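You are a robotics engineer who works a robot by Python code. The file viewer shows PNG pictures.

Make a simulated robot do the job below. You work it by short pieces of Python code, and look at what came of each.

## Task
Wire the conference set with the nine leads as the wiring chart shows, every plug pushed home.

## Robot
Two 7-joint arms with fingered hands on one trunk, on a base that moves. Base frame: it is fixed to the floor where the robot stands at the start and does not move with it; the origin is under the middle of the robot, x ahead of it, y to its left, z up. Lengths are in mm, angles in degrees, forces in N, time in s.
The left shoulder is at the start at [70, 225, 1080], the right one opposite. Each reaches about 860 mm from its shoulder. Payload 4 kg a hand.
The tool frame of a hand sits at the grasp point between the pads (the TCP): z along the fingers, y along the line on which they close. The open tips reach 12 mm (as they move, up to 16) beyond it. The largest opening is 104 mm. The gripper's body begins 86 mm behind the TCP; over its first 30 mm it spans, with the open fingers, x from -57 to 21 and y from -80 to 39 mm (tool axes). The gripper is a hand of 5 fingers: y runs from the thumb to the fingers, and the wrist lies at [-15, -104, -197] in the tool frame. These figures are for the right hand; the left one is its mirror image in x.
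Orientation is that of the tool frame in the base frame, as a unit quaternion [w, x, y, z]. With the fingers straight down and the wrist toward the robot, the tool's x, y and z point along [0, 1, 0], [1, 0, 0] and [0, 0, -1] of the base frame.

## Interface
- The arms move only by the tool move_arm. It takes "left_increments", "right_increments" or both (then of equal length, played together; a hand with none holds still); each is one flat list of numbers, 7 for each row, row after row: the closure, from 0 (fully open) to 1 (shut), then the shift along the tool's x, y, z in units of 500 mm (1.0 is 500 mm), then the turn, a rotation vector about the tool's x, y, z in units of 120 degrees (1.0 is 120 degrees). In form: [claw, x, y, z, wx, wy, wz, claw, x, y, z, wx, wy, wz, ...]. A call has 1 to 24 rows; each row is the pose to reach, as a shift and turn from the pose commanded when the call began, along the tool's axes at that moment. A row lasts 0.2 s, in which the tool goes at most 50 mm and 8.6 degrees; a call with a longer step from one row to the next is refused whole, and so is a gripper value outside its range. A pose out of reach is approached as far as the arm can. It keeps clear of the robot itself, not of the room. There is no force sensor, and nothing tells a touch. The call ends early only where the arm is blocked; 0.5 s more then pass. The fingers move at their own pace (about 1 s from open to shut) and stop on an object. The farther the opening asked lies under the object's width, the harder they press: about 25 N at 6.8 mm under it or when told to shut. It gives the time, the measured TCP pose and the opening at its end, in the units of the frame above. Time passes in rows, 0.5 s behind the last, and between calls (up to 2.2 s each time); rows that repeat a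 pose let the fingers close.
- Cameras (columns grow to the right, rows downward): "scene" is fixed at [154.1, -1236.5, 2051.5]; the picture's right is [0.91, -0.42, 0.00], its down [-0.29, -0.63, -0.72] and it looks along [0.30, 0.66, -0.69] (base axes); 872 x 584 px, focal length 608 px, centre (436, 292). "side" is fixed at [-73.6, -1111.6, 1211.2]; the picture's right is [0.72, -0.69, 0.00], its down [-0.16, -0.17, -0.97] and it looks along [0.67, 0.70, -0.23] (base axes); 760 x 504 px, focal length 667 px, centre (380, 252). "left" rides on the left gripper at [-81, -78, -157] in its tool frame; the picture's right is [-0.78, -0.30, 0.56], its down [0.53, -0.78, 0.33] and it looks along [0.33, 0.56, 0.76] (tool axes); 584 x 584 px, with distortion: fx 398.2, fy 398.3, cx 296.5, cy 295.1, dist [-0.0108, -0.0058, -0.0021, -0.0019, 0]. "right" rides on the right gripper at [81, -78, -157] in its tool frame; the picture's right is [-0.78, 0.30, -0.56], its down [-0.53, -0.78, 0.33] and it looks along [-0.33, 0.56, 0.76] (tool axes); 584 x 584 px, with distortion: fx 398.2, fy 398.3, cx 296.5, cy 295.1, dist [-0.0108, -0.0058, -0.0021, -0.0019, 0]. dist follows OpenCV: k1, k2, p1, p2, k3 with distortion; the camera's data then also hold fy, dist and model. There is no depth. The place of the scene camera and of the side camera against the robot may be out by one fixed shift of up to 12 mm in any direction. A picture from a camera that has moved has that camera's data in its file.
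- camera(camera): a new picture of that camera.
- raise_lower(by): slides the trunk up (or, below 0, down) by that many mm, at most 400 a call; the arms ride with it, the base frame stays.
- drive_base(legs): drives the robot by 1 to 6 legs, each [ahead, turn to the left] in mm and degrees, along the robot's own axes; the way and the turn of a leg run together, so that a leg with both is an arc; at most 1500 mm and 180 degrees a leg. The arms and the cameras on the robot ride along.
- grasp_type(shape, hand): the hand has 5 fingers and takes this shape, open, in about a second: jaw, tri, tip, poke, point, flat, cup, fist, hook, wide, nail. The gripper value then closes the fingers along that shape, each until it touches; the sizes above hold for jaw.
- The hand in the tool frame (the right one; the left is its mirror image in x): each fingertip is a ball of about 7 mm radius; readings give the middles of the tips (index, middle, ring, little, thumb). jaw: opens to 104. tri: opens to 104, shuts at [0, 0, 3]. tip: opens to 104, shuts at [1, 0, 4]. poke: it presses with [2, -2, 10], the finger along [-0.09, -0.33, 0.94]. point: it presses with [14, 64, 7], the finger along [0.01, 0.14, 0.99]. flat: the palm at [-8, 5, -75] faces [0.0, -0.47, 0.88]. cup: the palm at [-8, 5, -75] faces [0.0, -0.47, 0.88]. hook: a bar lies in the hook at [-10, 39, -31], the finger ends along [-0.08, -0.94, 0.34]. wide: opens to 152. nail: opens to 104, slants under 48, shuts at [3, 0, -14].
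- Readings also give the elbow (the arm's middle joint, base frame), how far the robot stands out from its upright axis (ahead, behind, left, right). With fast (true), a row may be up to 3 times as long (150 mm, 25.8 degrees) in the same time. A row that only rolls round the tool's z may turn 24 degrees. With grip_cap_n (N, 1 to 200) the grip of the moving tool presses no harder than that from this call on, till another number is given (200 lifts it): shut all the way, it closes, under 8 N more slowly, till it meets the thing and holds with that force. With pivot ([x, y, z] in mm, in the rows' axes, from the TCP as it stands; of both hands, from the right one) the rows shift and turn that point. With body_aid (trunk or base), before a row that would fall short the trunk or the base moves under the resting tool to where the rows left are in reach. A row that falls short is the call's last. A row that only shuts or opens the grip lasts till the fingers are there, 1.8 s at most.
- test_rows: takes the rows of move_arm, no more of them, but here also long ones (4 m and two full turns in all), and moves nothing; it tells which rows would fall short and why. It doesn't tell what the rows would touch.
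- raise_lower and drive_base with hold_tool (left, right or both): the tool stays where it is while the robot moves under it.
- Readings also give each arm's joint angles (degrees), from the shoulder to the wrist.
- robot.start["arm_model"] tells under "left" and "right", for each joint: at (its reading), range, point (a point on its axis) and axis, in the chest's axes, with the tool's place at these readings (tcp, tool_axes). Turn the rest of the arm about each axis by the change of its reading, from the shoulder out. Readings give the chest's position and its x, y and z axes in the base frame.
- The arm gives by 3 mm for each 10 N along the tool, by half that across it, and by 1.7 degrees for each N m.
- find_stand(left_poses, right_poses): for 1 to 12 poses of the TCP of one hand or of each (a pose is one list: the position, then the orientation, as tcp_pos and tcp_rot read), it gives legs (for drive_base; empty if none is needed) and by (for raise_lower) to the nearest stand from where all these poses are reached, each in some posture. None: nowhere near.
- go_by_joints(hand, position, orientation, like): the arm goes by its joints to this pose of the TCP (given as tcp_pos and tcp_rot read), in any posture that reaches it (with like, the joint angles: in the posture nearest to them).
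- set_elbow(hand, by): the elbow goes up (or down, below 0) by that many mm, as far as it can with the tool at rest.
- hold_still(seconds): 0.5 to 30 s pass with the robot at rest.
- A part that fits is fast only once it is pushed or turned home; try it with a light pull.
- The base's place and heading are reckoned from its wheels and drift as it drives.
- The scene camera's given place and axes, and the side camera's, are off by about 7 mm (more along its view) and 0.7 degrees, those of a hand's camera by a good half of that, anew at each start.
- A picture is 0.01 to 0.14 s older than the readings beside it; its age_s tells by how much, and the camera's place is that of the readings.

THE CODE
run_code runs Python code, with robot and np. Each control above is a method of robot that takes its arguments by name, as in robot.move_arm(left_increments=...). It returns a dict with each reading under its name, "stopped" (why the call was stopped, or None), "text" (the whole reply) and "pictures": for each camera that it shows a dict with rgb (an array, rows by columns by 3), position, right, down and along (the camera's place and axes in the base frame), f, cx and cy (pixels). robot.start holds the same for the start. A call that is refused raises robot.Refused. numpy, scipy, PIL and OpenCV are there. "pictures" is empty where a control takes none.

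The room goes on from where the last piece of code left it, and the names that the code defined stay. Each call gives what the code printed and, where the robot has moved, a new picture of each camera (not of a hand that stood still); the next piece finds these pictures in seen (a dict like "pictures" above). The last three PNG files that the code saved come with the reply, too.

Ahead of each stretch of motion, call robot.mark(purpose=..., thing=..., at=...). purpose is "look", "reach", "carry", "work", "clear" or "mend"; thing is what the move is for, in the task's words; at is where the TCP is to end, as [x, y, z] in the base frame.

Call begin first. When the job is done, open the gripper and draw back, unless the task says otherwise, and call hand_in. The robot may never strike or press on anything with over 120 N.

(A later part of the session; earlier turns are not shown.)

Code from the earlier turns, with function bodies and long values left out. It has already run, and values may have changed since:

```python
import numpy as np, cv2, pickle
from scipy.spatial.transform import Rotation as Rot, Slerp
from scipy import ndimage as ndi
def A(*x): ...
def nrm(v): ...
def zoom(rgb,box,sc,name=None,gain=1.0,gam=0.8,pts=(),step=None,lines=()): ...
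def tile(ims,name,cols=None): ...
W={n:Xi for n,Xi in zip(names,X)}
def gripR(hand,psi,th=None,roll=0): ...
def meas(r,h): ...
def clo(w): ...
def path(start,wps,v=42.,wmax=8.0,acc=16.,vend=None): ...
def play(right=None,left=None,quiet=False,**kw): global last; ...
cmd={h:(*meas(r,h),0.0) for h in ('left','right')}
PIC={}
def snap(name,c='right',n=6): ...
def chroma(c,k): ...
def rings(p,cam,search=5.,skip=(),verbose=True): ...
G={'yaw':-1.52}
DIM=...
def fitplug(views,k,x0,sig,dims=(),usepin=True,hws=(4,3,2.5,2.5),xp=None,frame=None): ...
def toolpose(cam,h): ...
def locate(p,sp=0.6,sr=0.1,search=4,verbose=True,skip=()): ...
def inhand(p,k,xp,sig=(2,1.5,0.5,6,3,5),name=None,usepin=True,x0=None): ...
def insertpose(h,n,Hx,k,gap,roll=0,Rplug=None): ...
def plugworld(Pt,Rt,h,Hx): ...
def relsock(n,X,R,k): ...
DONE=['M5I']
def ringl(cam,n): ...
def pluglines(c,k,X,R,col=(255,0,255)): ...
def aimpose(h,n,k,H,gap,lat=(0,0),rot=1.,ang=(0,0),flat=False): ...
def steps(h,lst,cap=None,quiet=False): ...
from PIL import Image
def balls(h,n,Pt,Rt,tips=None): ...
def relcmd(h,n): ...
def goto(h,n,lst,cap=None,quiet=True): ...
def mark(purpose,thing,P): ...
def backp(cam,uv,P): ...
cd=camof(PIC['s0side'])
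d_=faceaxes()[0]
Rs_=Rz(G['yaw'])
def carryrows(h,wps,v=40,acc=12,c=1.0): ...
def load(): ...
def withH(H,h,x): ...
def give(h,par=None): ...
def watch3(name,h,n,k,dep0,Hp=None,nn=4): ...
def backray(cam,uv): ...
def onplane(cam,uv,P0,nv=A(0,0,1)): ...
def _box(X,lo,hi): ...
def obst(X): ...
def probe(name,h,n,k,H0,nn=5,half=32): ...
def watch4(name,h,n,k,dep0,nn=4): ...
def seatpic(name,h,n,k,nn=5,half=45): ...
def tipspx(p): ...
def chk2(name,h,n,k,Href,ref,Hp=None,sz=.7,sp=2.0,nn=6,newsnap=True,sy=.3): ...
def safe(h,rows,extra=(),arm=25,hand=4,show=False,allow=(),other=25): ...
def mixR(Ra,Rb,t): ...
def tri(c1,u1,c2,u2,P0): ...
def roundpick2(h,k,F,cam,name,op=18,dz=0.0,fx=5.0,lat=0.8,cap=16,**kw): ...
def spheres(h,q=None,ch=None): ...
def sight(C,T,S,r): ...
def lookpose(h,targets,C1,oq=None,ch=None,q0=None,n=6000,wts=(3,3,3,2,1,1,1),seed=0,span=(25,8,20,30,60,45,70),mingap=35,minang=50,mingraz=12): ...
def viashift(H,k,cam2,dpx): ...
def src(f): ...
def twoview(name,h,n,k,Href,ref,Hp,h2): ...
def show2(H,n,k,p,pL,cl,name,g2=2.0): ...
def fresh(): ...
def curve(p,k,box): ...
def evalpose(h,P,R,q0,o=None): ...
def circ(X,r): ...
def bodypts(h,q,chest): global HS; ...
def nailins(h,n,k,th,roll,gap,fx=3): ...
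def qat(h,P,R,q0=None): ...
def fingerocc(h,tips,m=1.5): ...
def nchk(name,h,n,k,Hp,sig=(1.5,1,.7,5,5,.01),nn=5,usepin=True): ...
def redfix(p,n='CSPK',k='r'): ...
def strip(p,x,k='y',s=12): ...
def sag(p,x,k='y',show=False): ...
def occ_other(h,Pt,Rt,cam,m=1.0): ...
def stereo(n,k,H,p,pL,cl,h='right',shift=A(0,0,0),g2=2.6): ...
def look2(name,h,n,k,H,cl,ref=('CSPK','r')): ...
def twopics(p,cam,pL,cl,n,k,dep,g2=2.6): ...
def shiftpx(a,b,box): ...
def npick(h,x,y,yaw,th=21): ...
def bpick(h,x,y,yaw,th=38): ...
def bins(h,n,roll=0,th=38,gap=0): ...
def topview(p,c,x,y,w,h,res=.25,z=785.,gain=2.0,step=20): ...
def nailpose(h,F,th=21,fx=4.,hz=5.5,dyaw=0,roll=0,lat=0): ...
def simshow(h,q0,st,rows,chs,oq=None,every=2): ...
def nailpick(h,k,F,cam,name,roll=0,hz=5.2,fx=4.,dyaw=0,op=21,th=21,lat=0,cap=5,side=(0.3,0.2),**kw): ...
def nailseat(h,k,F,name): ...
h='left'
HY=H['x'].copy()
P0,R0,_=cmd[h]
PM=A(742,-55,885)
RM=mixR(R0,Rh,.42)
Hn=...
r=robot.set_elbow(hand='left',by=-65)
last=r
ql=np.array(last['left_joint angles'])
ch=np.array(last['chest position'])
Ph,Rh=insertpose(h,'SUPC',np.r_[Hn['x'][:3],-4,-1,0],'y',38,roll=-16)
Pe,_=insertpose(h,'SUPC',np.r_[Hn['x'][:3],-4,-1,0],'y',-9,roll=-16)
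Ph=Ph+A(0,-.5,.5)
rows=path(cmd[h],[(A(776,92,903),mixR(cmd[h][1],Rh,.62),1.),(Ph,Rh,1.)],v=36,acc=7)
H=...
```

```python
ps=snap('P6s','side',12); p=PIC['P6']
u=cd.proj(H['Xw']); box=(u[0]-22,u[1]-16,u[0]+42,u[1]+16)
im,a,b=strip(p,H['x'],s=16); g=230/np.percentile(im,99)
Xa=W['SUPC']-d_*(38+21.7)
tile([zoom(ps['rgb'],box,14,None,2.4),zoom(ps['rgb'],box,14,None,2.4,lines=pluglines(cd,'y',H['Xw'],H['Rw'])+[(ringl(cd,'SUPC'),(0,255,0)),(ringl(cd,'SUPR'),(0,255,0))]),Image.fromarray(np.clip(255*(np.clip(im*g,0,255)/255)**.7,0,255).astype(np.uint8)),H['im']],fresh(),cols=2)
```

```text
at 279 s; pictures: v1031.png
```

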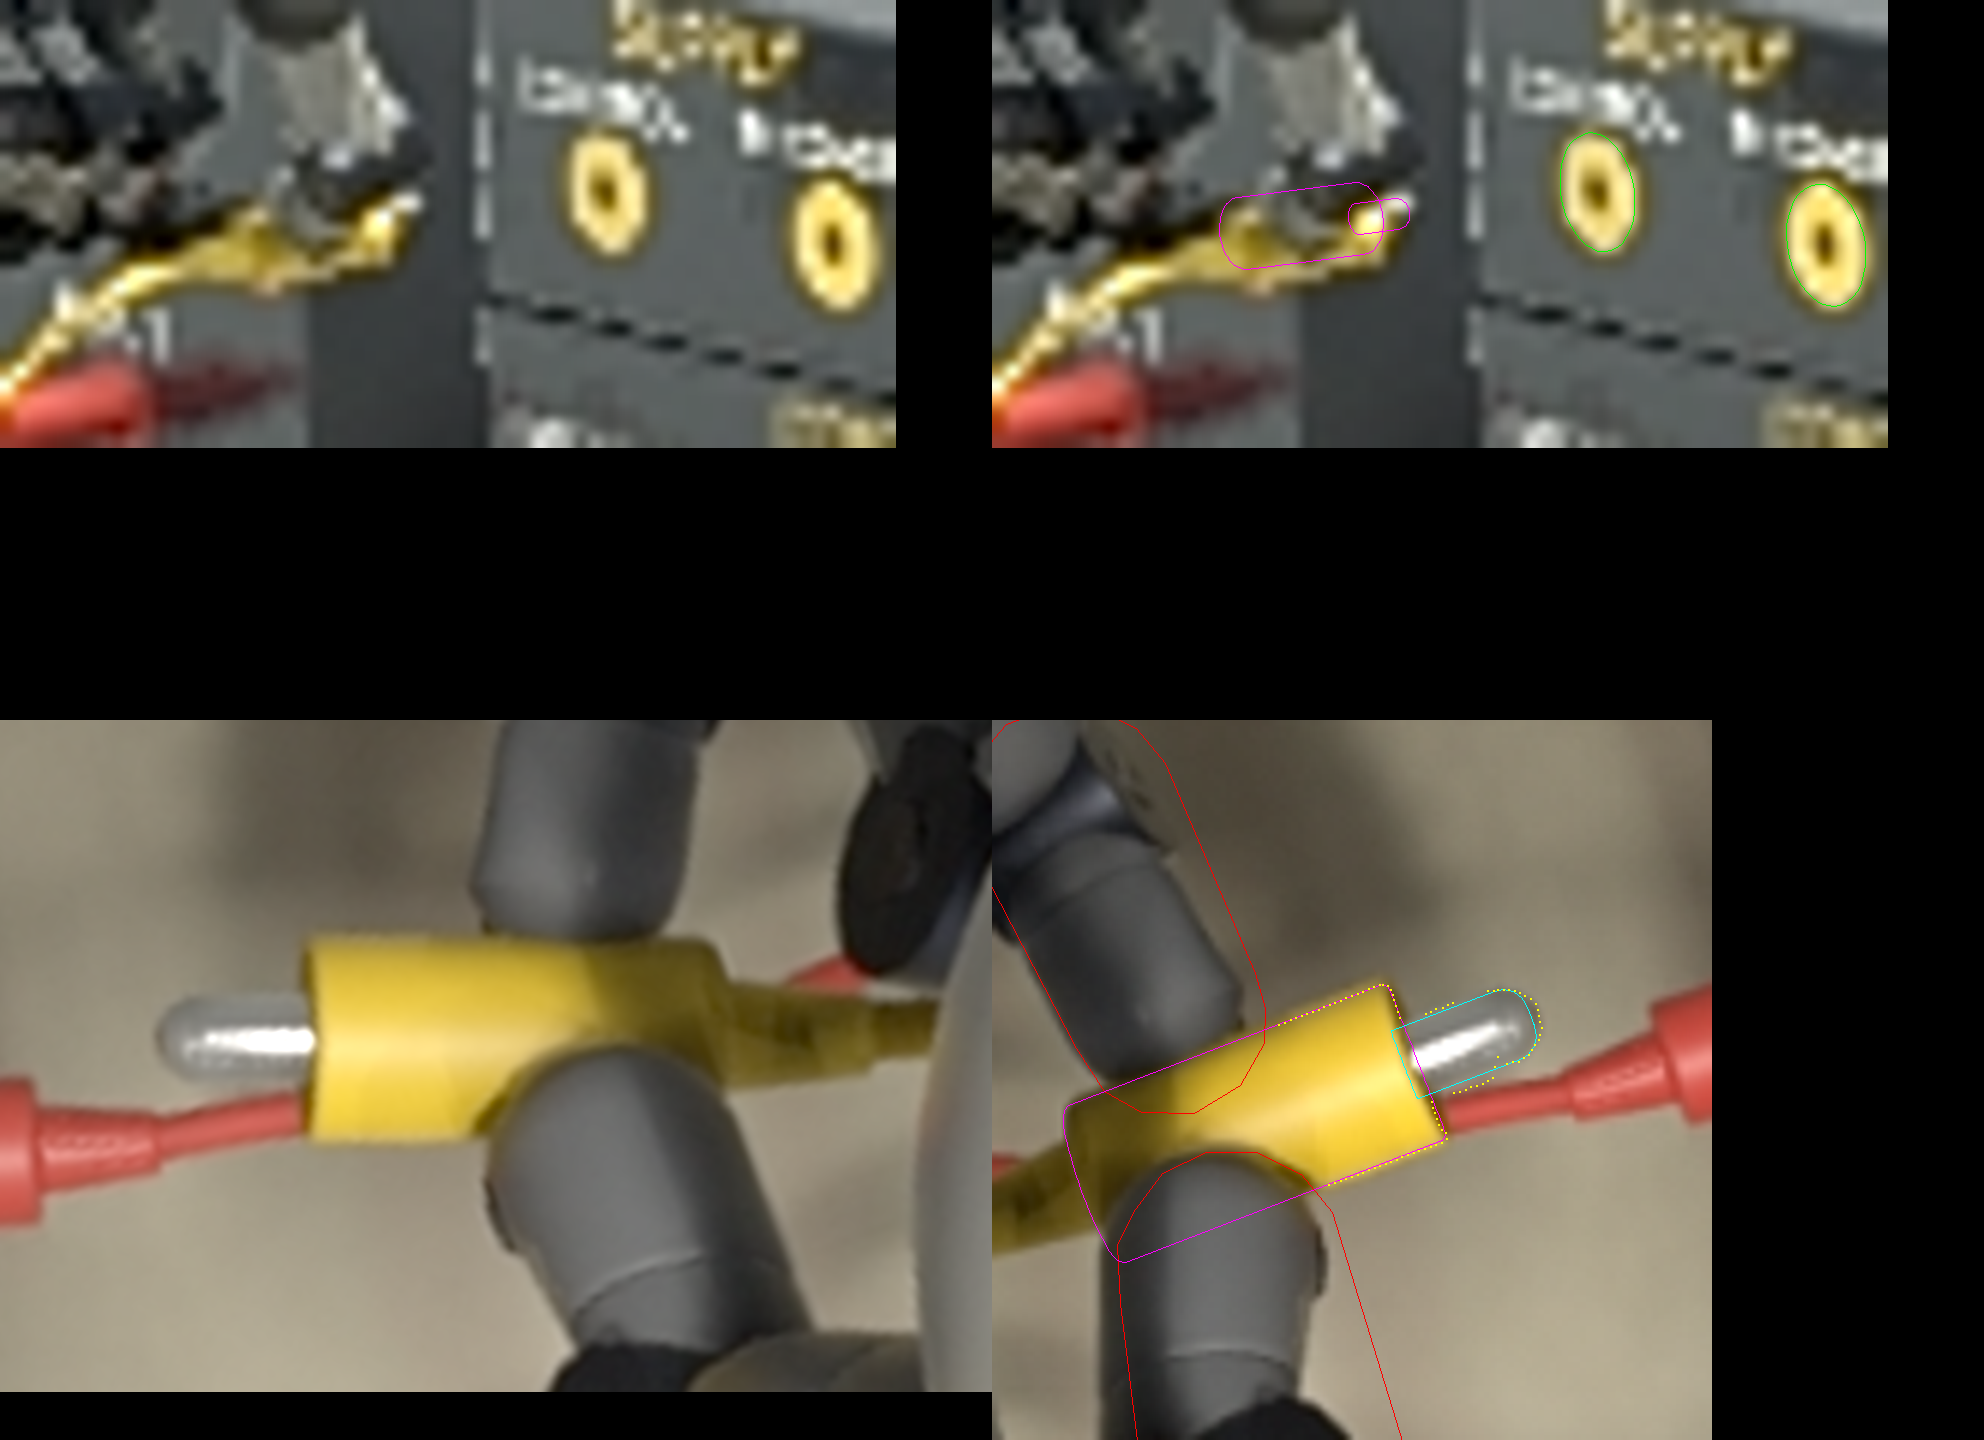

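```python
def lowedge(ps,cam,k,X,R,ss,mode='c'):
    """how far (mm) the plug's lower outline in a fixed camera lies above the model's"""
    ch=chroma(ps['rgb'],k) if mode=='c' else ps['rgb'].astype(float)[...,:2].sum(2); v=nrm(X-cam.C); n=nrm(np.cross(R[:,0],v)); n*=np.sign(n[2]); out=[]
    t=np.arange(-14,-1,.1)
    for s in ss:
        pr=np.mean([ndi.map_coordinates(ch,cam.proj(X+R[:,0]*(s+ds)+t[:,None]*n)[:,::-1].T,order=3) for ds in(-1.2,0,1.2)],0)
        g=np.gradient(pr); i=np.argmax(g); w=np.clip(g-.5*g[i],0,None)*(np.abs(t-t[i])<3); out.append((t*w).sum()/w.sum()+6.08)
    return np.round(out,2)
ss=(-9,-6,-3,0,3,6,9)
for m in 'cy':
    print(m,'seated CP',lowedge(ps,cd,'y',W['CP']-d_*12.8,Rs_,(-9,-6,-3,0),m),'held',lowedge(ps,cd,'y',H['Xw'],H['Rw'],ss,m))
print('red',lowedge(ps,cd,'r',W['CSPK']-d_*12.8,Rs_,(-9,-6,-3,0)),lowedge(ps,cd,'r',W['SPK']-d_*12.8,Rs_,(-9,-6,-3,0)))
print({n:np.round(f['uv']-cd.proj(W[n]),2) for n,f in rings(ps,cd,search=0,verbose=False,skip=DONE).items()})
```

```text
c seated CP [1.39 2.79 2.92 3.2 ] held [-3.45 -3.49 -3.55 -3.68 -3.42 -2.8  -2.08]
y seated CP [4.69 4.48 4.44 4.32] held [-4.05 -2.71 -2.88 -3.32 -3.06 -1.71 -1.71]
red [2.24 1.07 1.14 0.81] [0.9  1.52 1.79 1.95]
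{'SUPC': array([ 0.06, -0.04]), 'SUPR': array([ 0.03, -0.08]), 'CREC': array([-0.  , -0.04]), 'RECP': array([ 0.03, -0.  ]), 'CMIC': array([-0.  , -0.03]), 'RECI': array([ 0.02, -0.01]), 'M1I': array([0.07, 0.02]), 'M1O': array([-0.02,  0.03]), 'M2I': array([-0.01,  0.  ]), 'M2O': array([ 0.07, -0.01]), 'M3I': array([ 0.02, -0.02]), 'M3O': array([ 0.03, -0.01]), 'M4I': array([0.01, 0.01]), 'M5O': array([-0.03, -0.03])}
at 279 s; pictures: none, as the robot has not moved
```

```python
def adjust(H,h,k,dz,dp):
    """shift the estimate along the own camera's ray (dz: world height of the body's centre) and tip it toward that camera by dp degrees"""
    H=dict(H); ray=nrm(H['cam'].C-H['Xw']); X=H['Xw']+ray*dz/ray[2]; ax=nrm(np.cross(H['Rw'][:,0],ray)); R=Rot.from_rotvec(ax*np.radians(dp)).as_matrix()@H['Rw']
    Rg=H['Rt']@gripR(h,0).T; e=Rot.from_matrix(Rg.T@R).as_euler('ZYX',degrees=True); return withH(H,h,np.r_[Rg.T@(X-H['Pt']),e[0],-e[1],0])
H=adjust(H,h,'y',-2.7,5.5); print(H['x'],relsock('SUPC',H['Xw'],H['Rw'],'y')); HP6=H
Pa,Ra,_=aimpose(h,'SUPC','y',H,3.2)
rows=path(cmd[h],[(Pa,Ra,1.)],v=14,acc=6,vend=3)
def sideview(name,n,k,H,nn=12):
    ps=snap(name,'side',nn); u=cd.proj(W[n]-d_*16); box=(u[0]-22,u[1]-14,u[0]+22,u[1]+14)
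    print('  lower edge in the side view',lowedge(ps,cd,k,H['Xw'],H['Rw'],ss))
    return [zoom(ps['rgb'],box,16,None,2.4),zoom(ps['rgb'],box,16,None,2.4,lines=pluglines(cd,k,H['Xw'],H['Rw'])+[(ringl(cd,n),(0,255,0))])]
if safe(h,rows,extra=[(Pa+d_*13,Ra,1.)]):
    mark('work','yellow plug into SUPPLY CONTROL',Pa+d_*12); play(left=rows,grip_cap_n=17)
    H=nchk('P7',h,'SUPC','y',HP6['x'],sig=(1.5,1,.2,5,.6,.01)); print(sag(PIC['P7'],H['x'])[:2]); redfix(PIC['P7']); redfix(PIC['P7'],'CP','y'); redfix(PIC['P6']); redfix(PIC['P6'],'CP','y')
    tile(sideview('P7s','SUPC','y',H),fresh())
```

```text
[ 1.81 -1.54 11.49 -2.4   3.33  0.  ] (array([-38.19,   2.85,  -0.1 ]), array([  2.97,   3.9 , -15.7 ]))
6 rows; err 0.0 margin 6 end 9 step 3 q [  34.   10.  -32.   85.   -1. -108.  122.] elbow [ 525.  273. 1027.] {('stack', 'hand'): 7, ('speaker', 'hand'): 37} other None | every row is in reach 
l t280.5 [853.4 171.  906.6] err [0.83 1.01 0.85] [ 0.01 -0.14  0.15] w 6.6 q [  34.   11.  -33.   86.   -0. -108.  123.] el [ 530.  278. 1028.] cz 1287.1
in hand [ 1.59 -1.79 11.51  0.37  3.37 -0.  ] sd [0.12 0.18 0.2  1.07 0.59 0.01] mad 0.20 84 tip [23.25 -1.65 12.78]
  true-cmd [0.33 1.45 0.73] load [-1.73  0.05  0.54] [] sep 22.4 plug-pinch [ 3.25  0.06 -3.71] 
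  TIP SUPC [-2.96  0.11  0.08] ang [  2.57  -0.66 -15.56]
(3.4, 4.8)
seated plug seen at [-0.51 -0.52  0.  ] mad 0.04
seated plug seen at [-0.48 -0.68 -0.  ] mad 0.09
seated plug seen at [-0.04  0.1   0.  ] mad 0.03
seated plug seen at [ 0.1  -0.03 -0.  ] mad 0.06
  lower edge in the side view [-0.94 -1.01 -1.04 -0.91 -0.78 -0.7  -0.21]
at 281 s; pictures: scene, left, side, v1032.png, v1033.png
```

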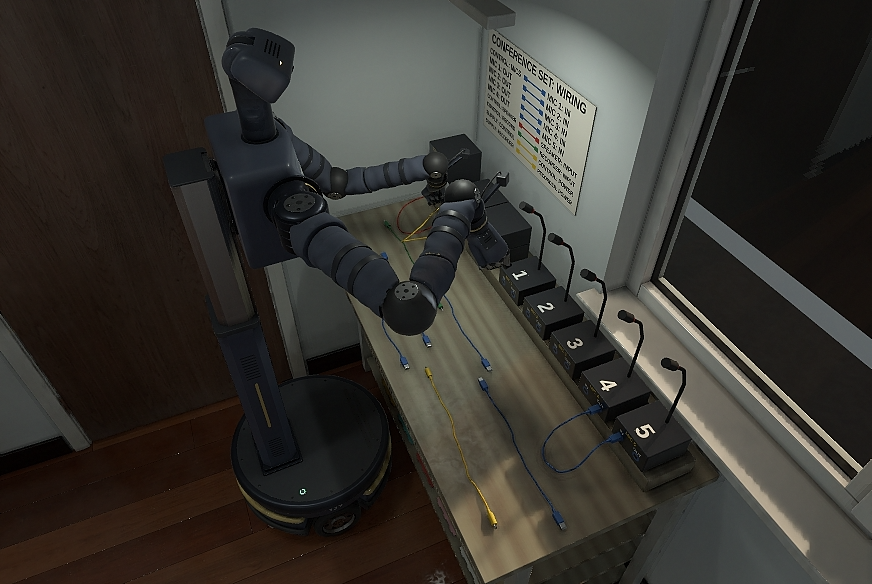

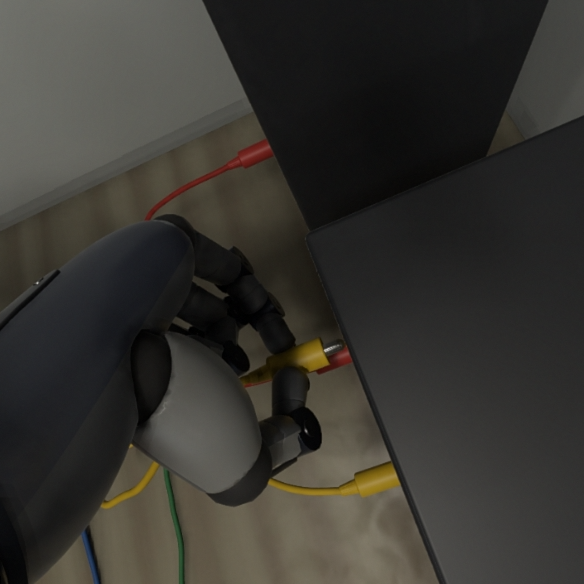

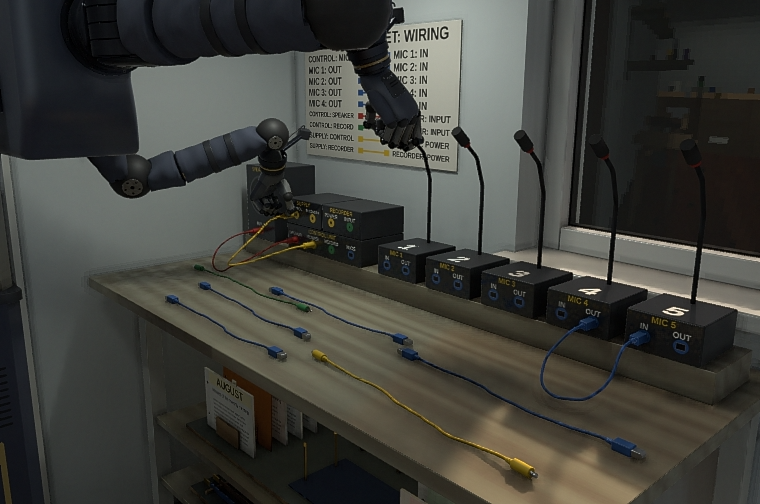

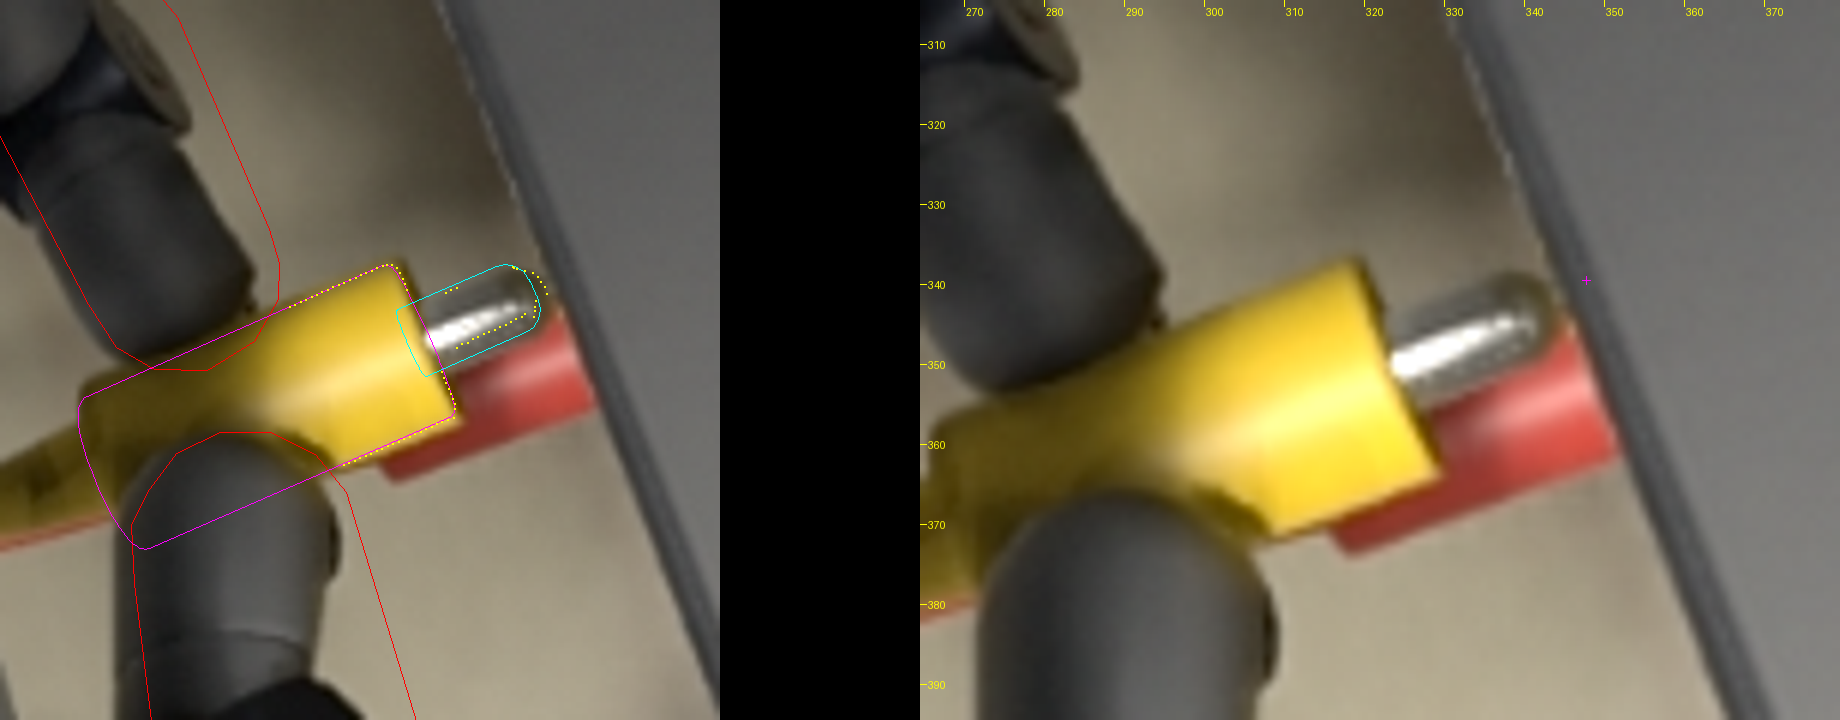

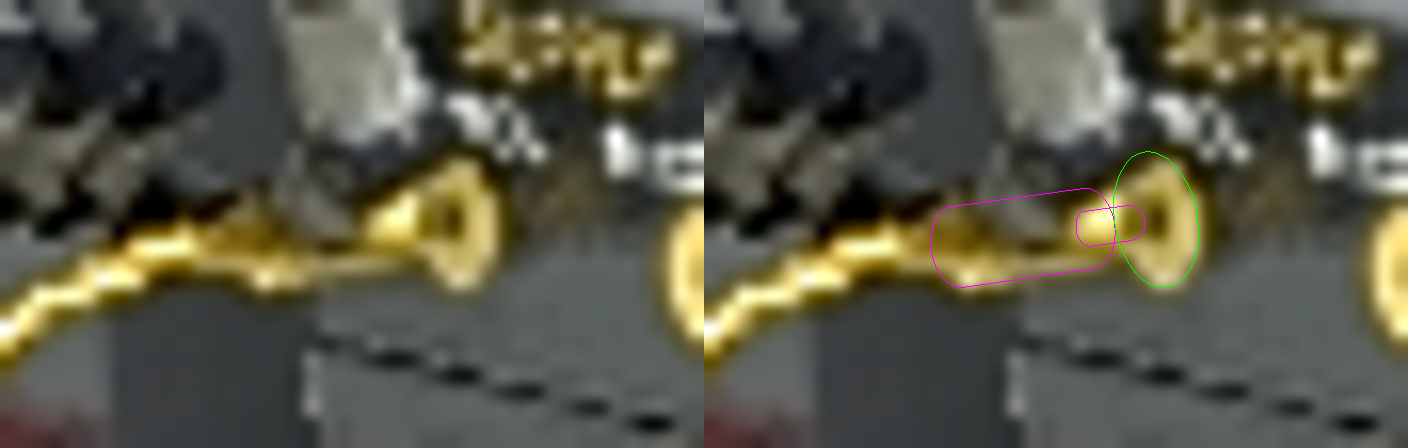

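```python
gv,cmp_,_=give(h); print(gv,cmp_,relcmd(h,'SUPC')); c7=relcmd(h,'SUPC'); H7=H
ff=lambda dfl:(-gv[1]*dfl,-gv[2]*dfl)
steps(h,[(1.2,-.7,0),(4.5,-.7+ff(1.2)[0]*.6,ff(1.2)[1]*.6),(8.,-.7+ff(3.2)[0]*.8,ff(3.2)[1]*.8)],quiet=True)
def nwatch(name,h,n,k,Hp,refs,side=True):
    p=snap(name,h,4); cam=locate(p,1.5,0.15,search=4,skip=list(DONE),verbose=False); off=[]
    for m,kk in refs:
        Xr=W[m]-d_*DIM[kk]['L']; Fr=fitplug([(p,cam,[])],kk,np.r_[Xr,G['yaw'],0,0],(2,2,.01,.3,.3,.01),usepin=False,hws=(3,2.5,2)); off.append(Fr['X']-Xr); print('  seated',m,Rs_.T@off[-1],'mad %.2f'%Fr['mad'])
    cam=__import__('copy').copy(cam)
    if off: cam.C=cam.C-np.mean(off,0)
    Pt,Rt=toolpose(cam,h); Hn=inhand(p,k,Hp,sig=(1.5,1,.2,5,.6,.01),usepin=False); X,R=plugworld(Pt,Rt,h,Hn['x']); rel=relsock(n,X,R,k)
    print('  true-cmd',Rs_.T@(Pt-cmd[h][0]),'load',load(),last[h+'_fingertips'][0],last[h+'_fingertips'][4],'\n  TIP',rel[0],'ang',rel[1][:2]); Hn.update(Pt=Pt,Rt=Rt,rel=rel,Xw=X,Rw=R,cam=cam)
    tile([Hn['im']]+(sideview(name+'s',n,k,Hn) if side else []),fresh(),cols=3); return Hn
H=nwatch('P8',h,'SUPC','y',H['x'],[('CP','y')])
```

```text
[-1.   -0.01 -0.21] 0.2265034904228351 [-27.28  -3.73 -11.83]
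  seated CP [ 0.31  0.31 -0.  ] mad 0.13
in hand [ 0.67 -1.81 11.51  0.89  3.36 -0.  ] sd [0.11 0.19 0.2  1.17 0.59 0.01] mad 0.09 50 tip [22.33 -1.47 12.78]
  true-cmd [-1.16  2.98  0.86] load [-1.73 -4.54  1.11] [-4.7, 9.3, -14.4] [-2.3, -11.9, -15.3] 
  TIP [2.6  1.26 0.79] ang [ 3.36 -0.72]
  lower edge in the side view [-2.41 -2.68 -2.69 -2.55 -2.38 -2.37 -2.38]
at 283 s; pictures: scene, left, side
```

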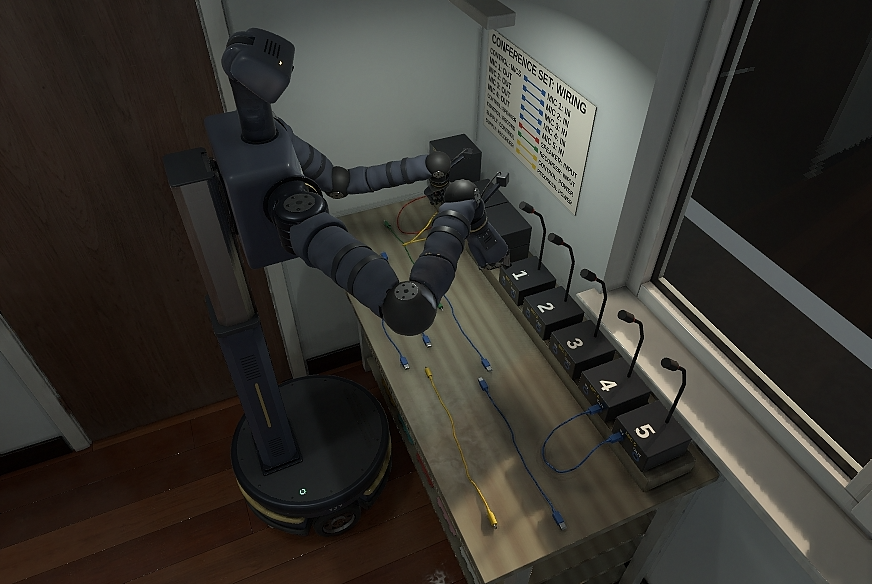

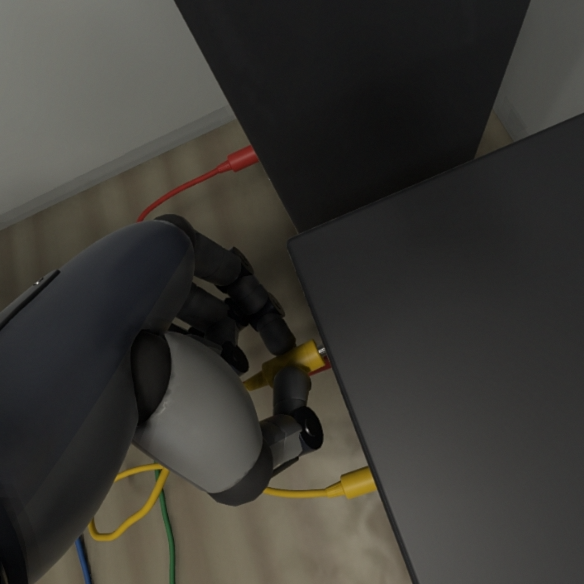

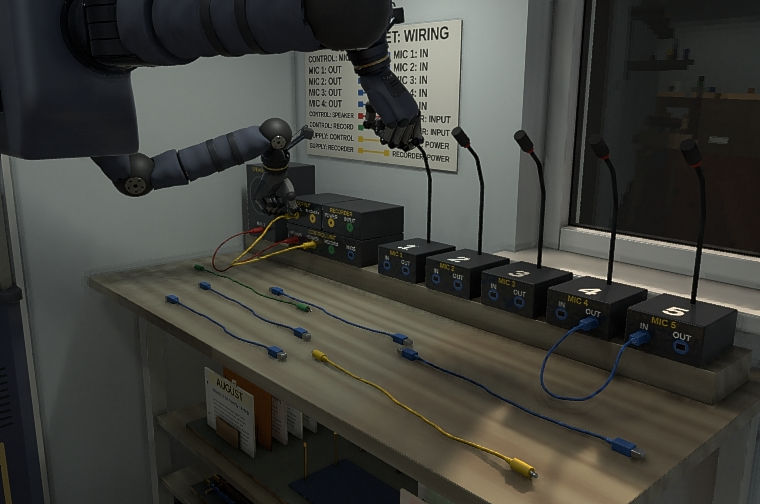

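```python
steps(h,[(2,.4,.9),(5.5,.5,1.1),(9.5,.5,1.5)],cap=22,quiet=True)
H=nwatch('P9',h,'SUPC','y',H['x'],[('CP','y')])
```

```text
seated CP [-0.07 -0.28 -0.  ] mad 0.13
in hand [-4.62 -1.73 11.51 -2.31  3.29 -0.  ] sd [0.12 0.13 0.2  0.55 0.6  0.01] mad 0.08 36 tip [17.03 -2.6  12.75]
  true-cmd [-3.78  2.4   0.76] load [-1.73 -9.69  2.26] [-3.3, 10.0, -12.5] [-2.3, -11.9, -15.3] 
  TIP [ 4.27 -0.15  2.79] ang [0.02 0.01]
  lower edge in the side view [-0.03 -0.59 -1.06 -1.68 -2.07 -2.31 -3.05]
at 285 s; pictures: scene, left, side
```

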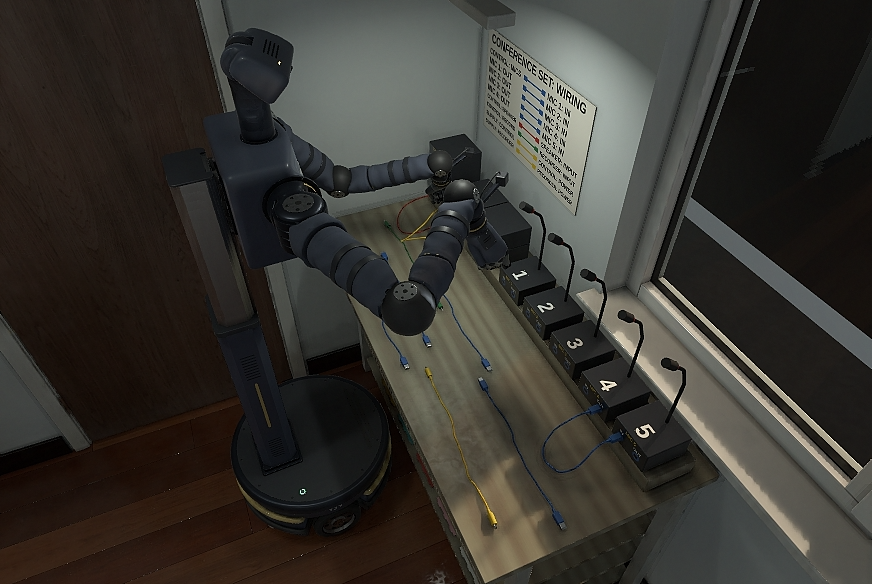

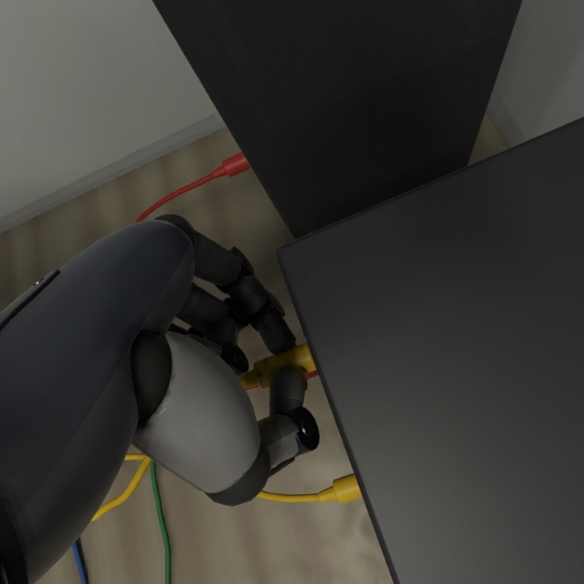

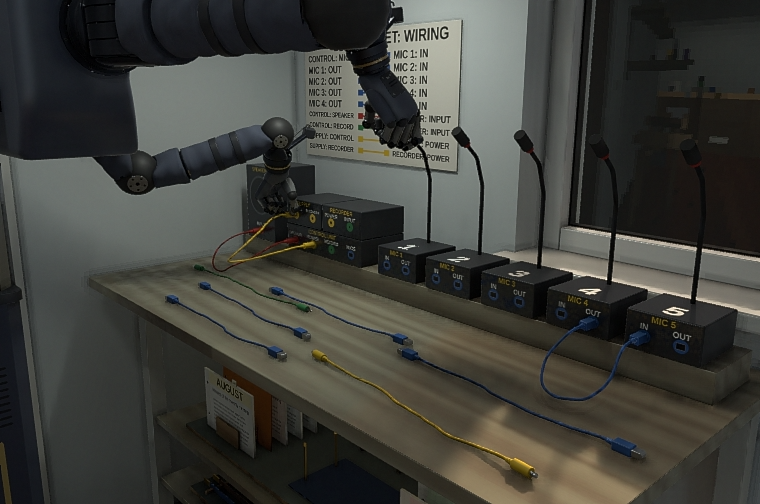

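View /workdir/runs/start0/v1034.png

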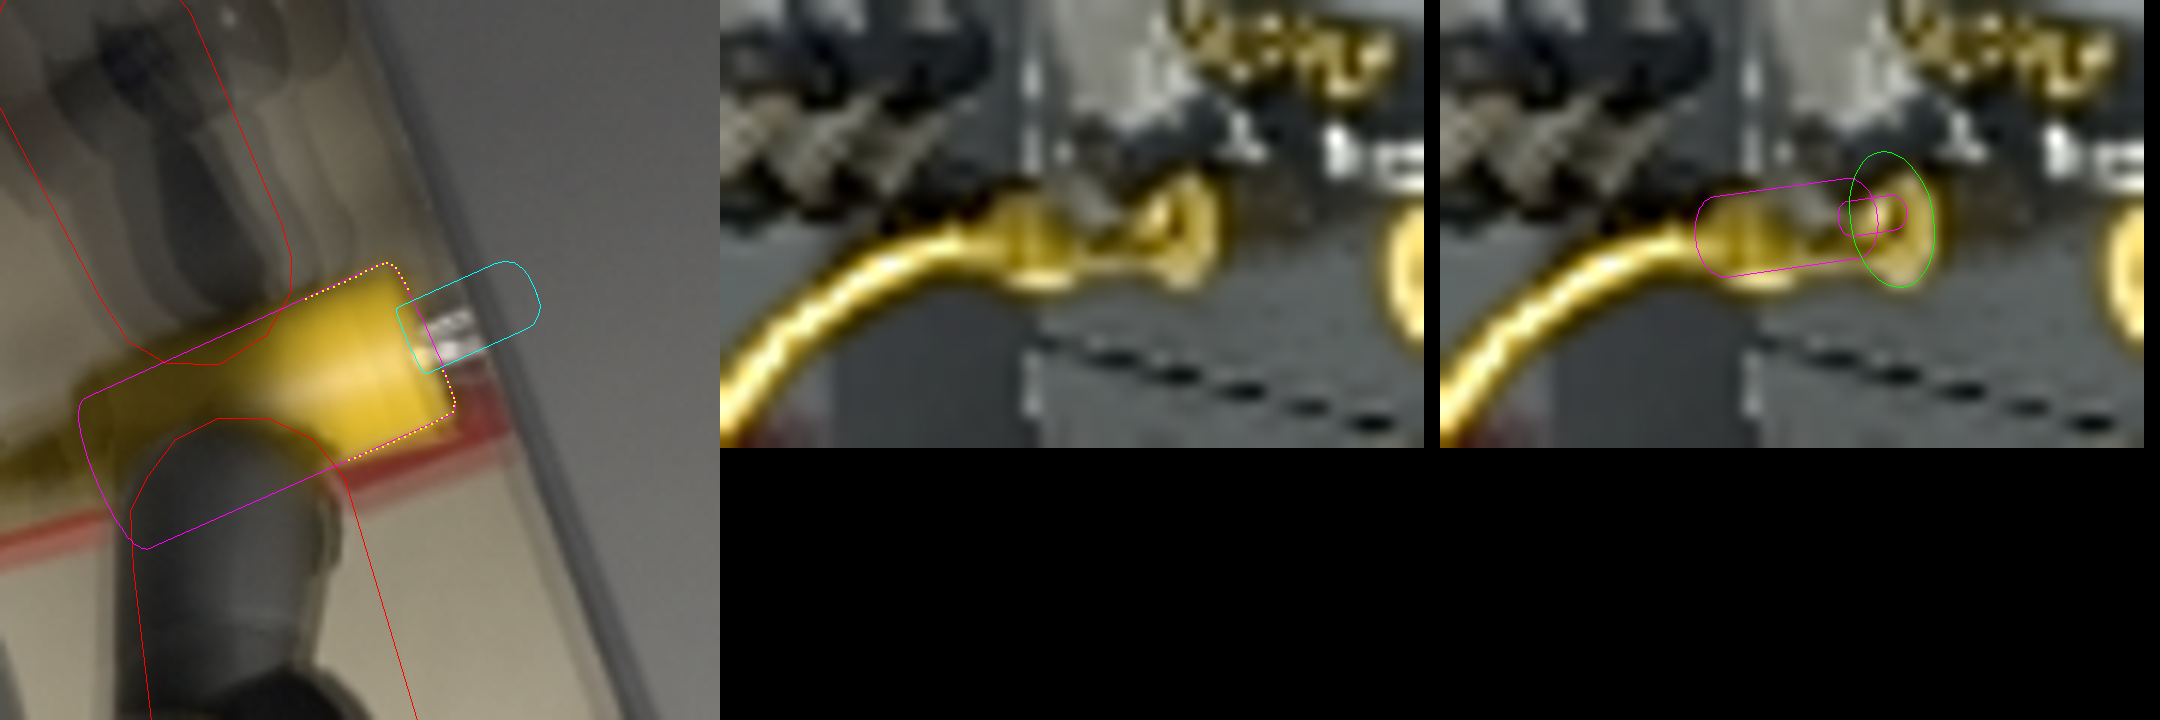

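```python
p=snap('P10',h,4); ps=snap('P10s','side',12); cam=H['cam']; X=W['SUPC']-d_*12.8; c=cam.proj(X); u=cd.proj(X); box=(u[0]-22,u[1]-14,u[0]+22,u[1]+14)
print(lowedge(ps,cd,'y',X,Rs_,ss),last['left_fingertips'],last['left_gripper_width'])
bx=(*(c-A(70,50)),*(c+A(35,45)))
tile([zoom(p['rgb'],bx,6.7,None,3.2,gam=.6),zoom(p['rgb'],bx,6.7,None,3.2,gam=.6,lines=pluglines(cam,'y',X,Rs_)),zoom(ps['rgb'],box,16,None,2.4),zoom(ps['rgb'],box,16,None,2.4,lines=pluglines(cd,'y',X,Rs_)[:1]+[(ringl(cd,'SUPC'),(0,255,0))])],fresh(),cols=2)
import time; time.sleep(1.2)
```

```text
[ 1.9   1.34  0.85  0.55  0.08 -0.95 -2.52] [[-3.3, 10.0, -12.5], [8.2, -2.9, -59.9], [25.6, -3.8, -66.1], [36.1, -5.4, -69.8], [-2.3, -11.9, -15.3]] 5.8
at 285 s; pictures: v1036.png
```

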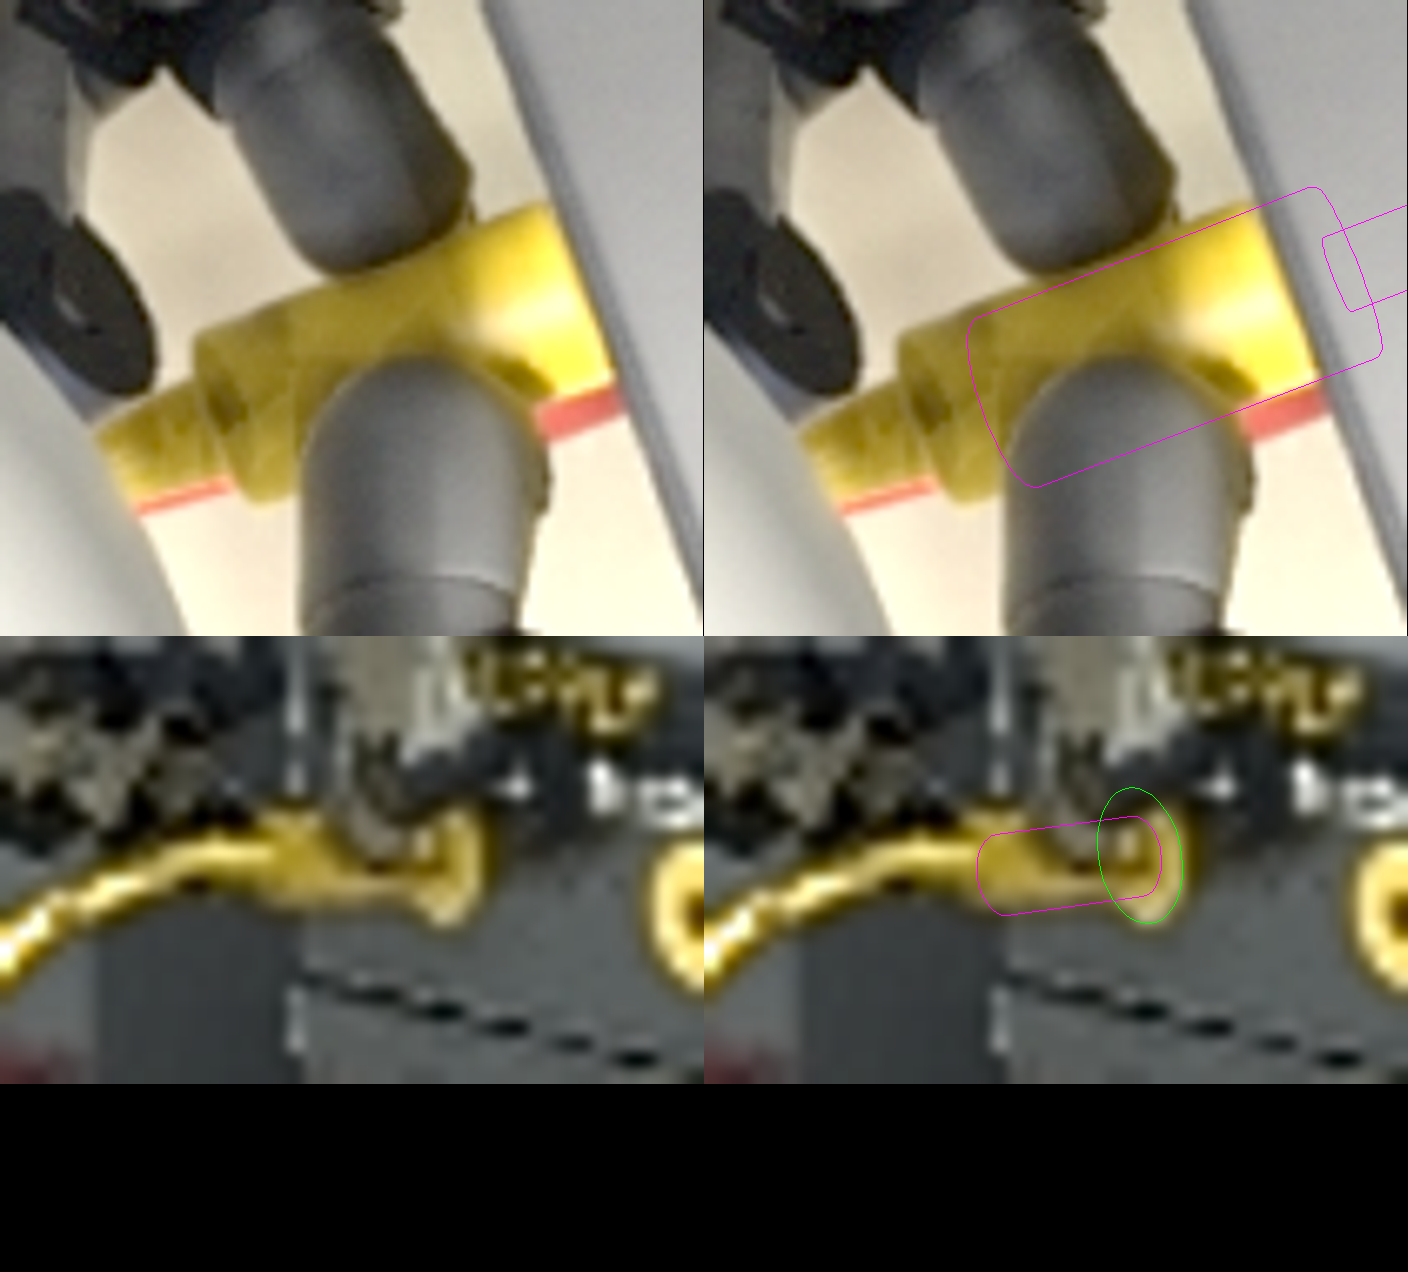

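```python
steps(h,[(0,0,-1.5),(0,0,-2.8)],quiet=True)
def seatview(name,h,n,k,refs,side=True,gain=3.2,cam2=None):
    time.sleep(.3); p=snap(name,h,4); cam=locate(p,1.5,0.15,search=4,skip=list(DONE),verbose=False); off=[]
    for m,kk in refs:
        Xr=W[m]-d_*DIM[kk]['L']; Fr=fitplug([(p,cam,[])],kk,np.r_[Xr,G['yaw'],0,0],(2,2,.01,.3,.3,.01),usepin=False,hws=(3,2.5,2)); off.append(Fr['X']-Xr); print('  seated',m,Rs_.T@off[-1],'mad %.2f'%Fr['mad'])
    cam=__import__('copy').copy(cam)
    if off: cam.C=cam.C-np.mean(off,0)
    Pt,Rt=toolpose(cam,h); b=balls(h,n,Pt,Rt); print('  true-cmd',Rs_.T@(Pt-cmd[h][0]),'cmd',relcmd(h,n),'load',load(),'pinch',(b[0]+b[1])/2)
    X=W[n]-d_*DIM[k]['L']; c=cam.proj(X); bx=(*(c-A(70 if h=='left' else 35,50)),*(c+A(35 if h=='left' else 70,45)))
    ims=[zoom(p['rgb'],bx,6.7,None,gain,gam=.6),zoom(p['rgb'],bx,6.7,None,gain,gam=.6,lines=pluglines(cam,k,X,Rs_))]
    if side:
        ps=snap(name+'s','side',12); u=cd.proj(X); box=(u[0]-22,u[1]-14,u[0]+22,u[1]+14); print('  lower edge',lowedge(ps,cd,k,X,Rs_,ss))
        ims+=[zoom(ps['rgb'],box,16,None,2.4),zoom(ps['rgb'],box,16,None,2.4,lines=pluglines(cd,k,X,Rs_)[:1]+[(ringl(cd,n),(0,255,0))])]
    tile(ims,fresh(),cols=2); time.sleep(1.2); return cam,Pt,Rt
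cam,Pt,Rt=seatview('P11',h,'SUPC','y',[('CP','y')])
```

```text
seated CP [ 0.6   0.14 -0.  ] mad 0.13
  true-cmd [-3.31  1.73  2.09] cmd [ -9.78  -3.91 -12.6 ] load [ -0.01 -10.84  -0.61] pinch [-14.64   0.64   3.33]
  lower edge [ 0.09 -0.13 -0.51 -0.96 -1.44 -2.04 -3.08]
at 285 s; pictures: scene, side, v1037.png
```

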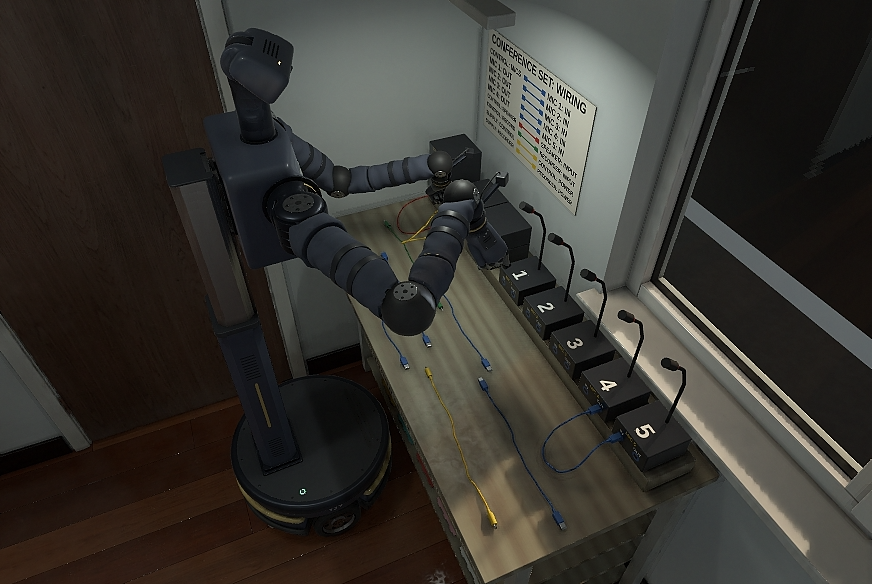

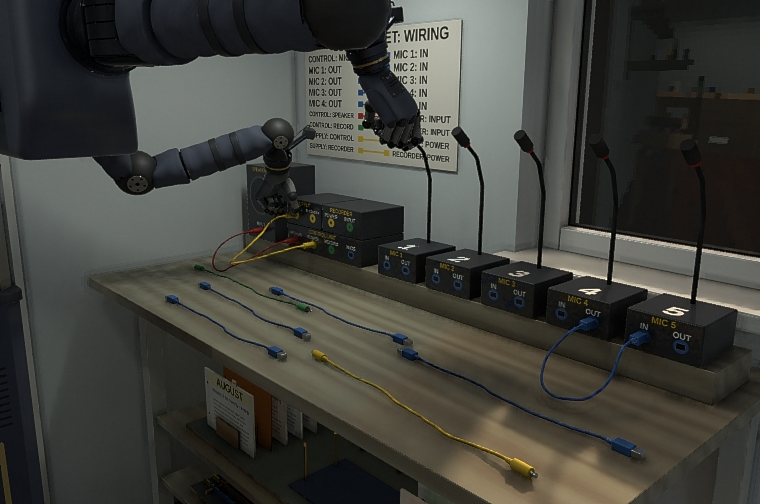

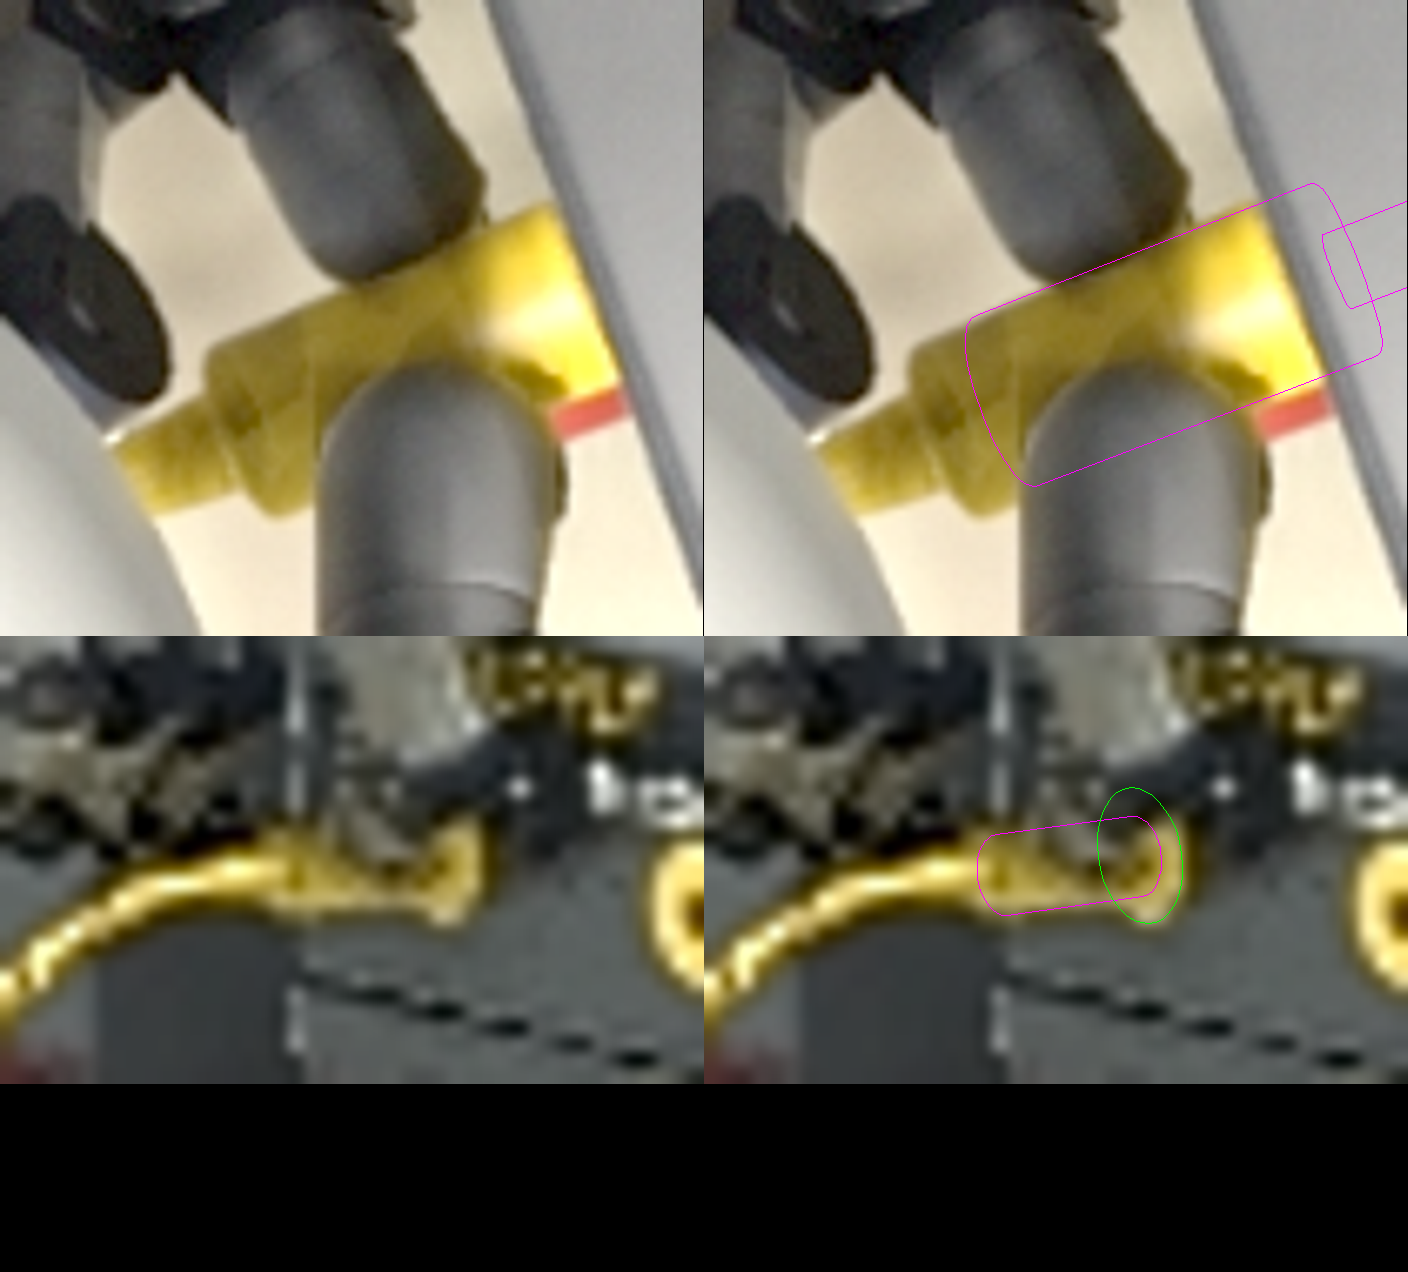

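```python
o=clo(18)
goto(h,'SUPC',[(-13.2,-3.8,-11.6,1.),(-13.2,-3.8,-11.6,o),(-19.6,-4.1,-14.85,o),(-19.6,-4.1,-14.85,o),(-19.6,-4.1,-14.85,1.)],cap=24)
cam,Pt,Rt=seatview('P12',h,'SUPC','y',[('CP','y')]); print(last['left_fingertips'])
```

```text
seated CP [-0.16 -0.09 -0.  ] mad 0.14
  true-cmd [ 0.21  1.75 -0.26] cmd [-19.6   -4.1  -14.85] load [ 0.56  0.05 -0.61] pinch [-20.66  -0.07  -0.44]
  lower edge [-1.74 -2.12 -2.2  -1.84 -1.8  -1.96 -2.77]
[[-4.1, 8.7, -13.6], [9.0, -3.0, -57.2], [25.1, -5.6, -64.7], [36.4, -6.8, -69.7], [-2.4, -12.1, -15.3]]
at 289 s; pictures: scene, left, side, v1038.png
```

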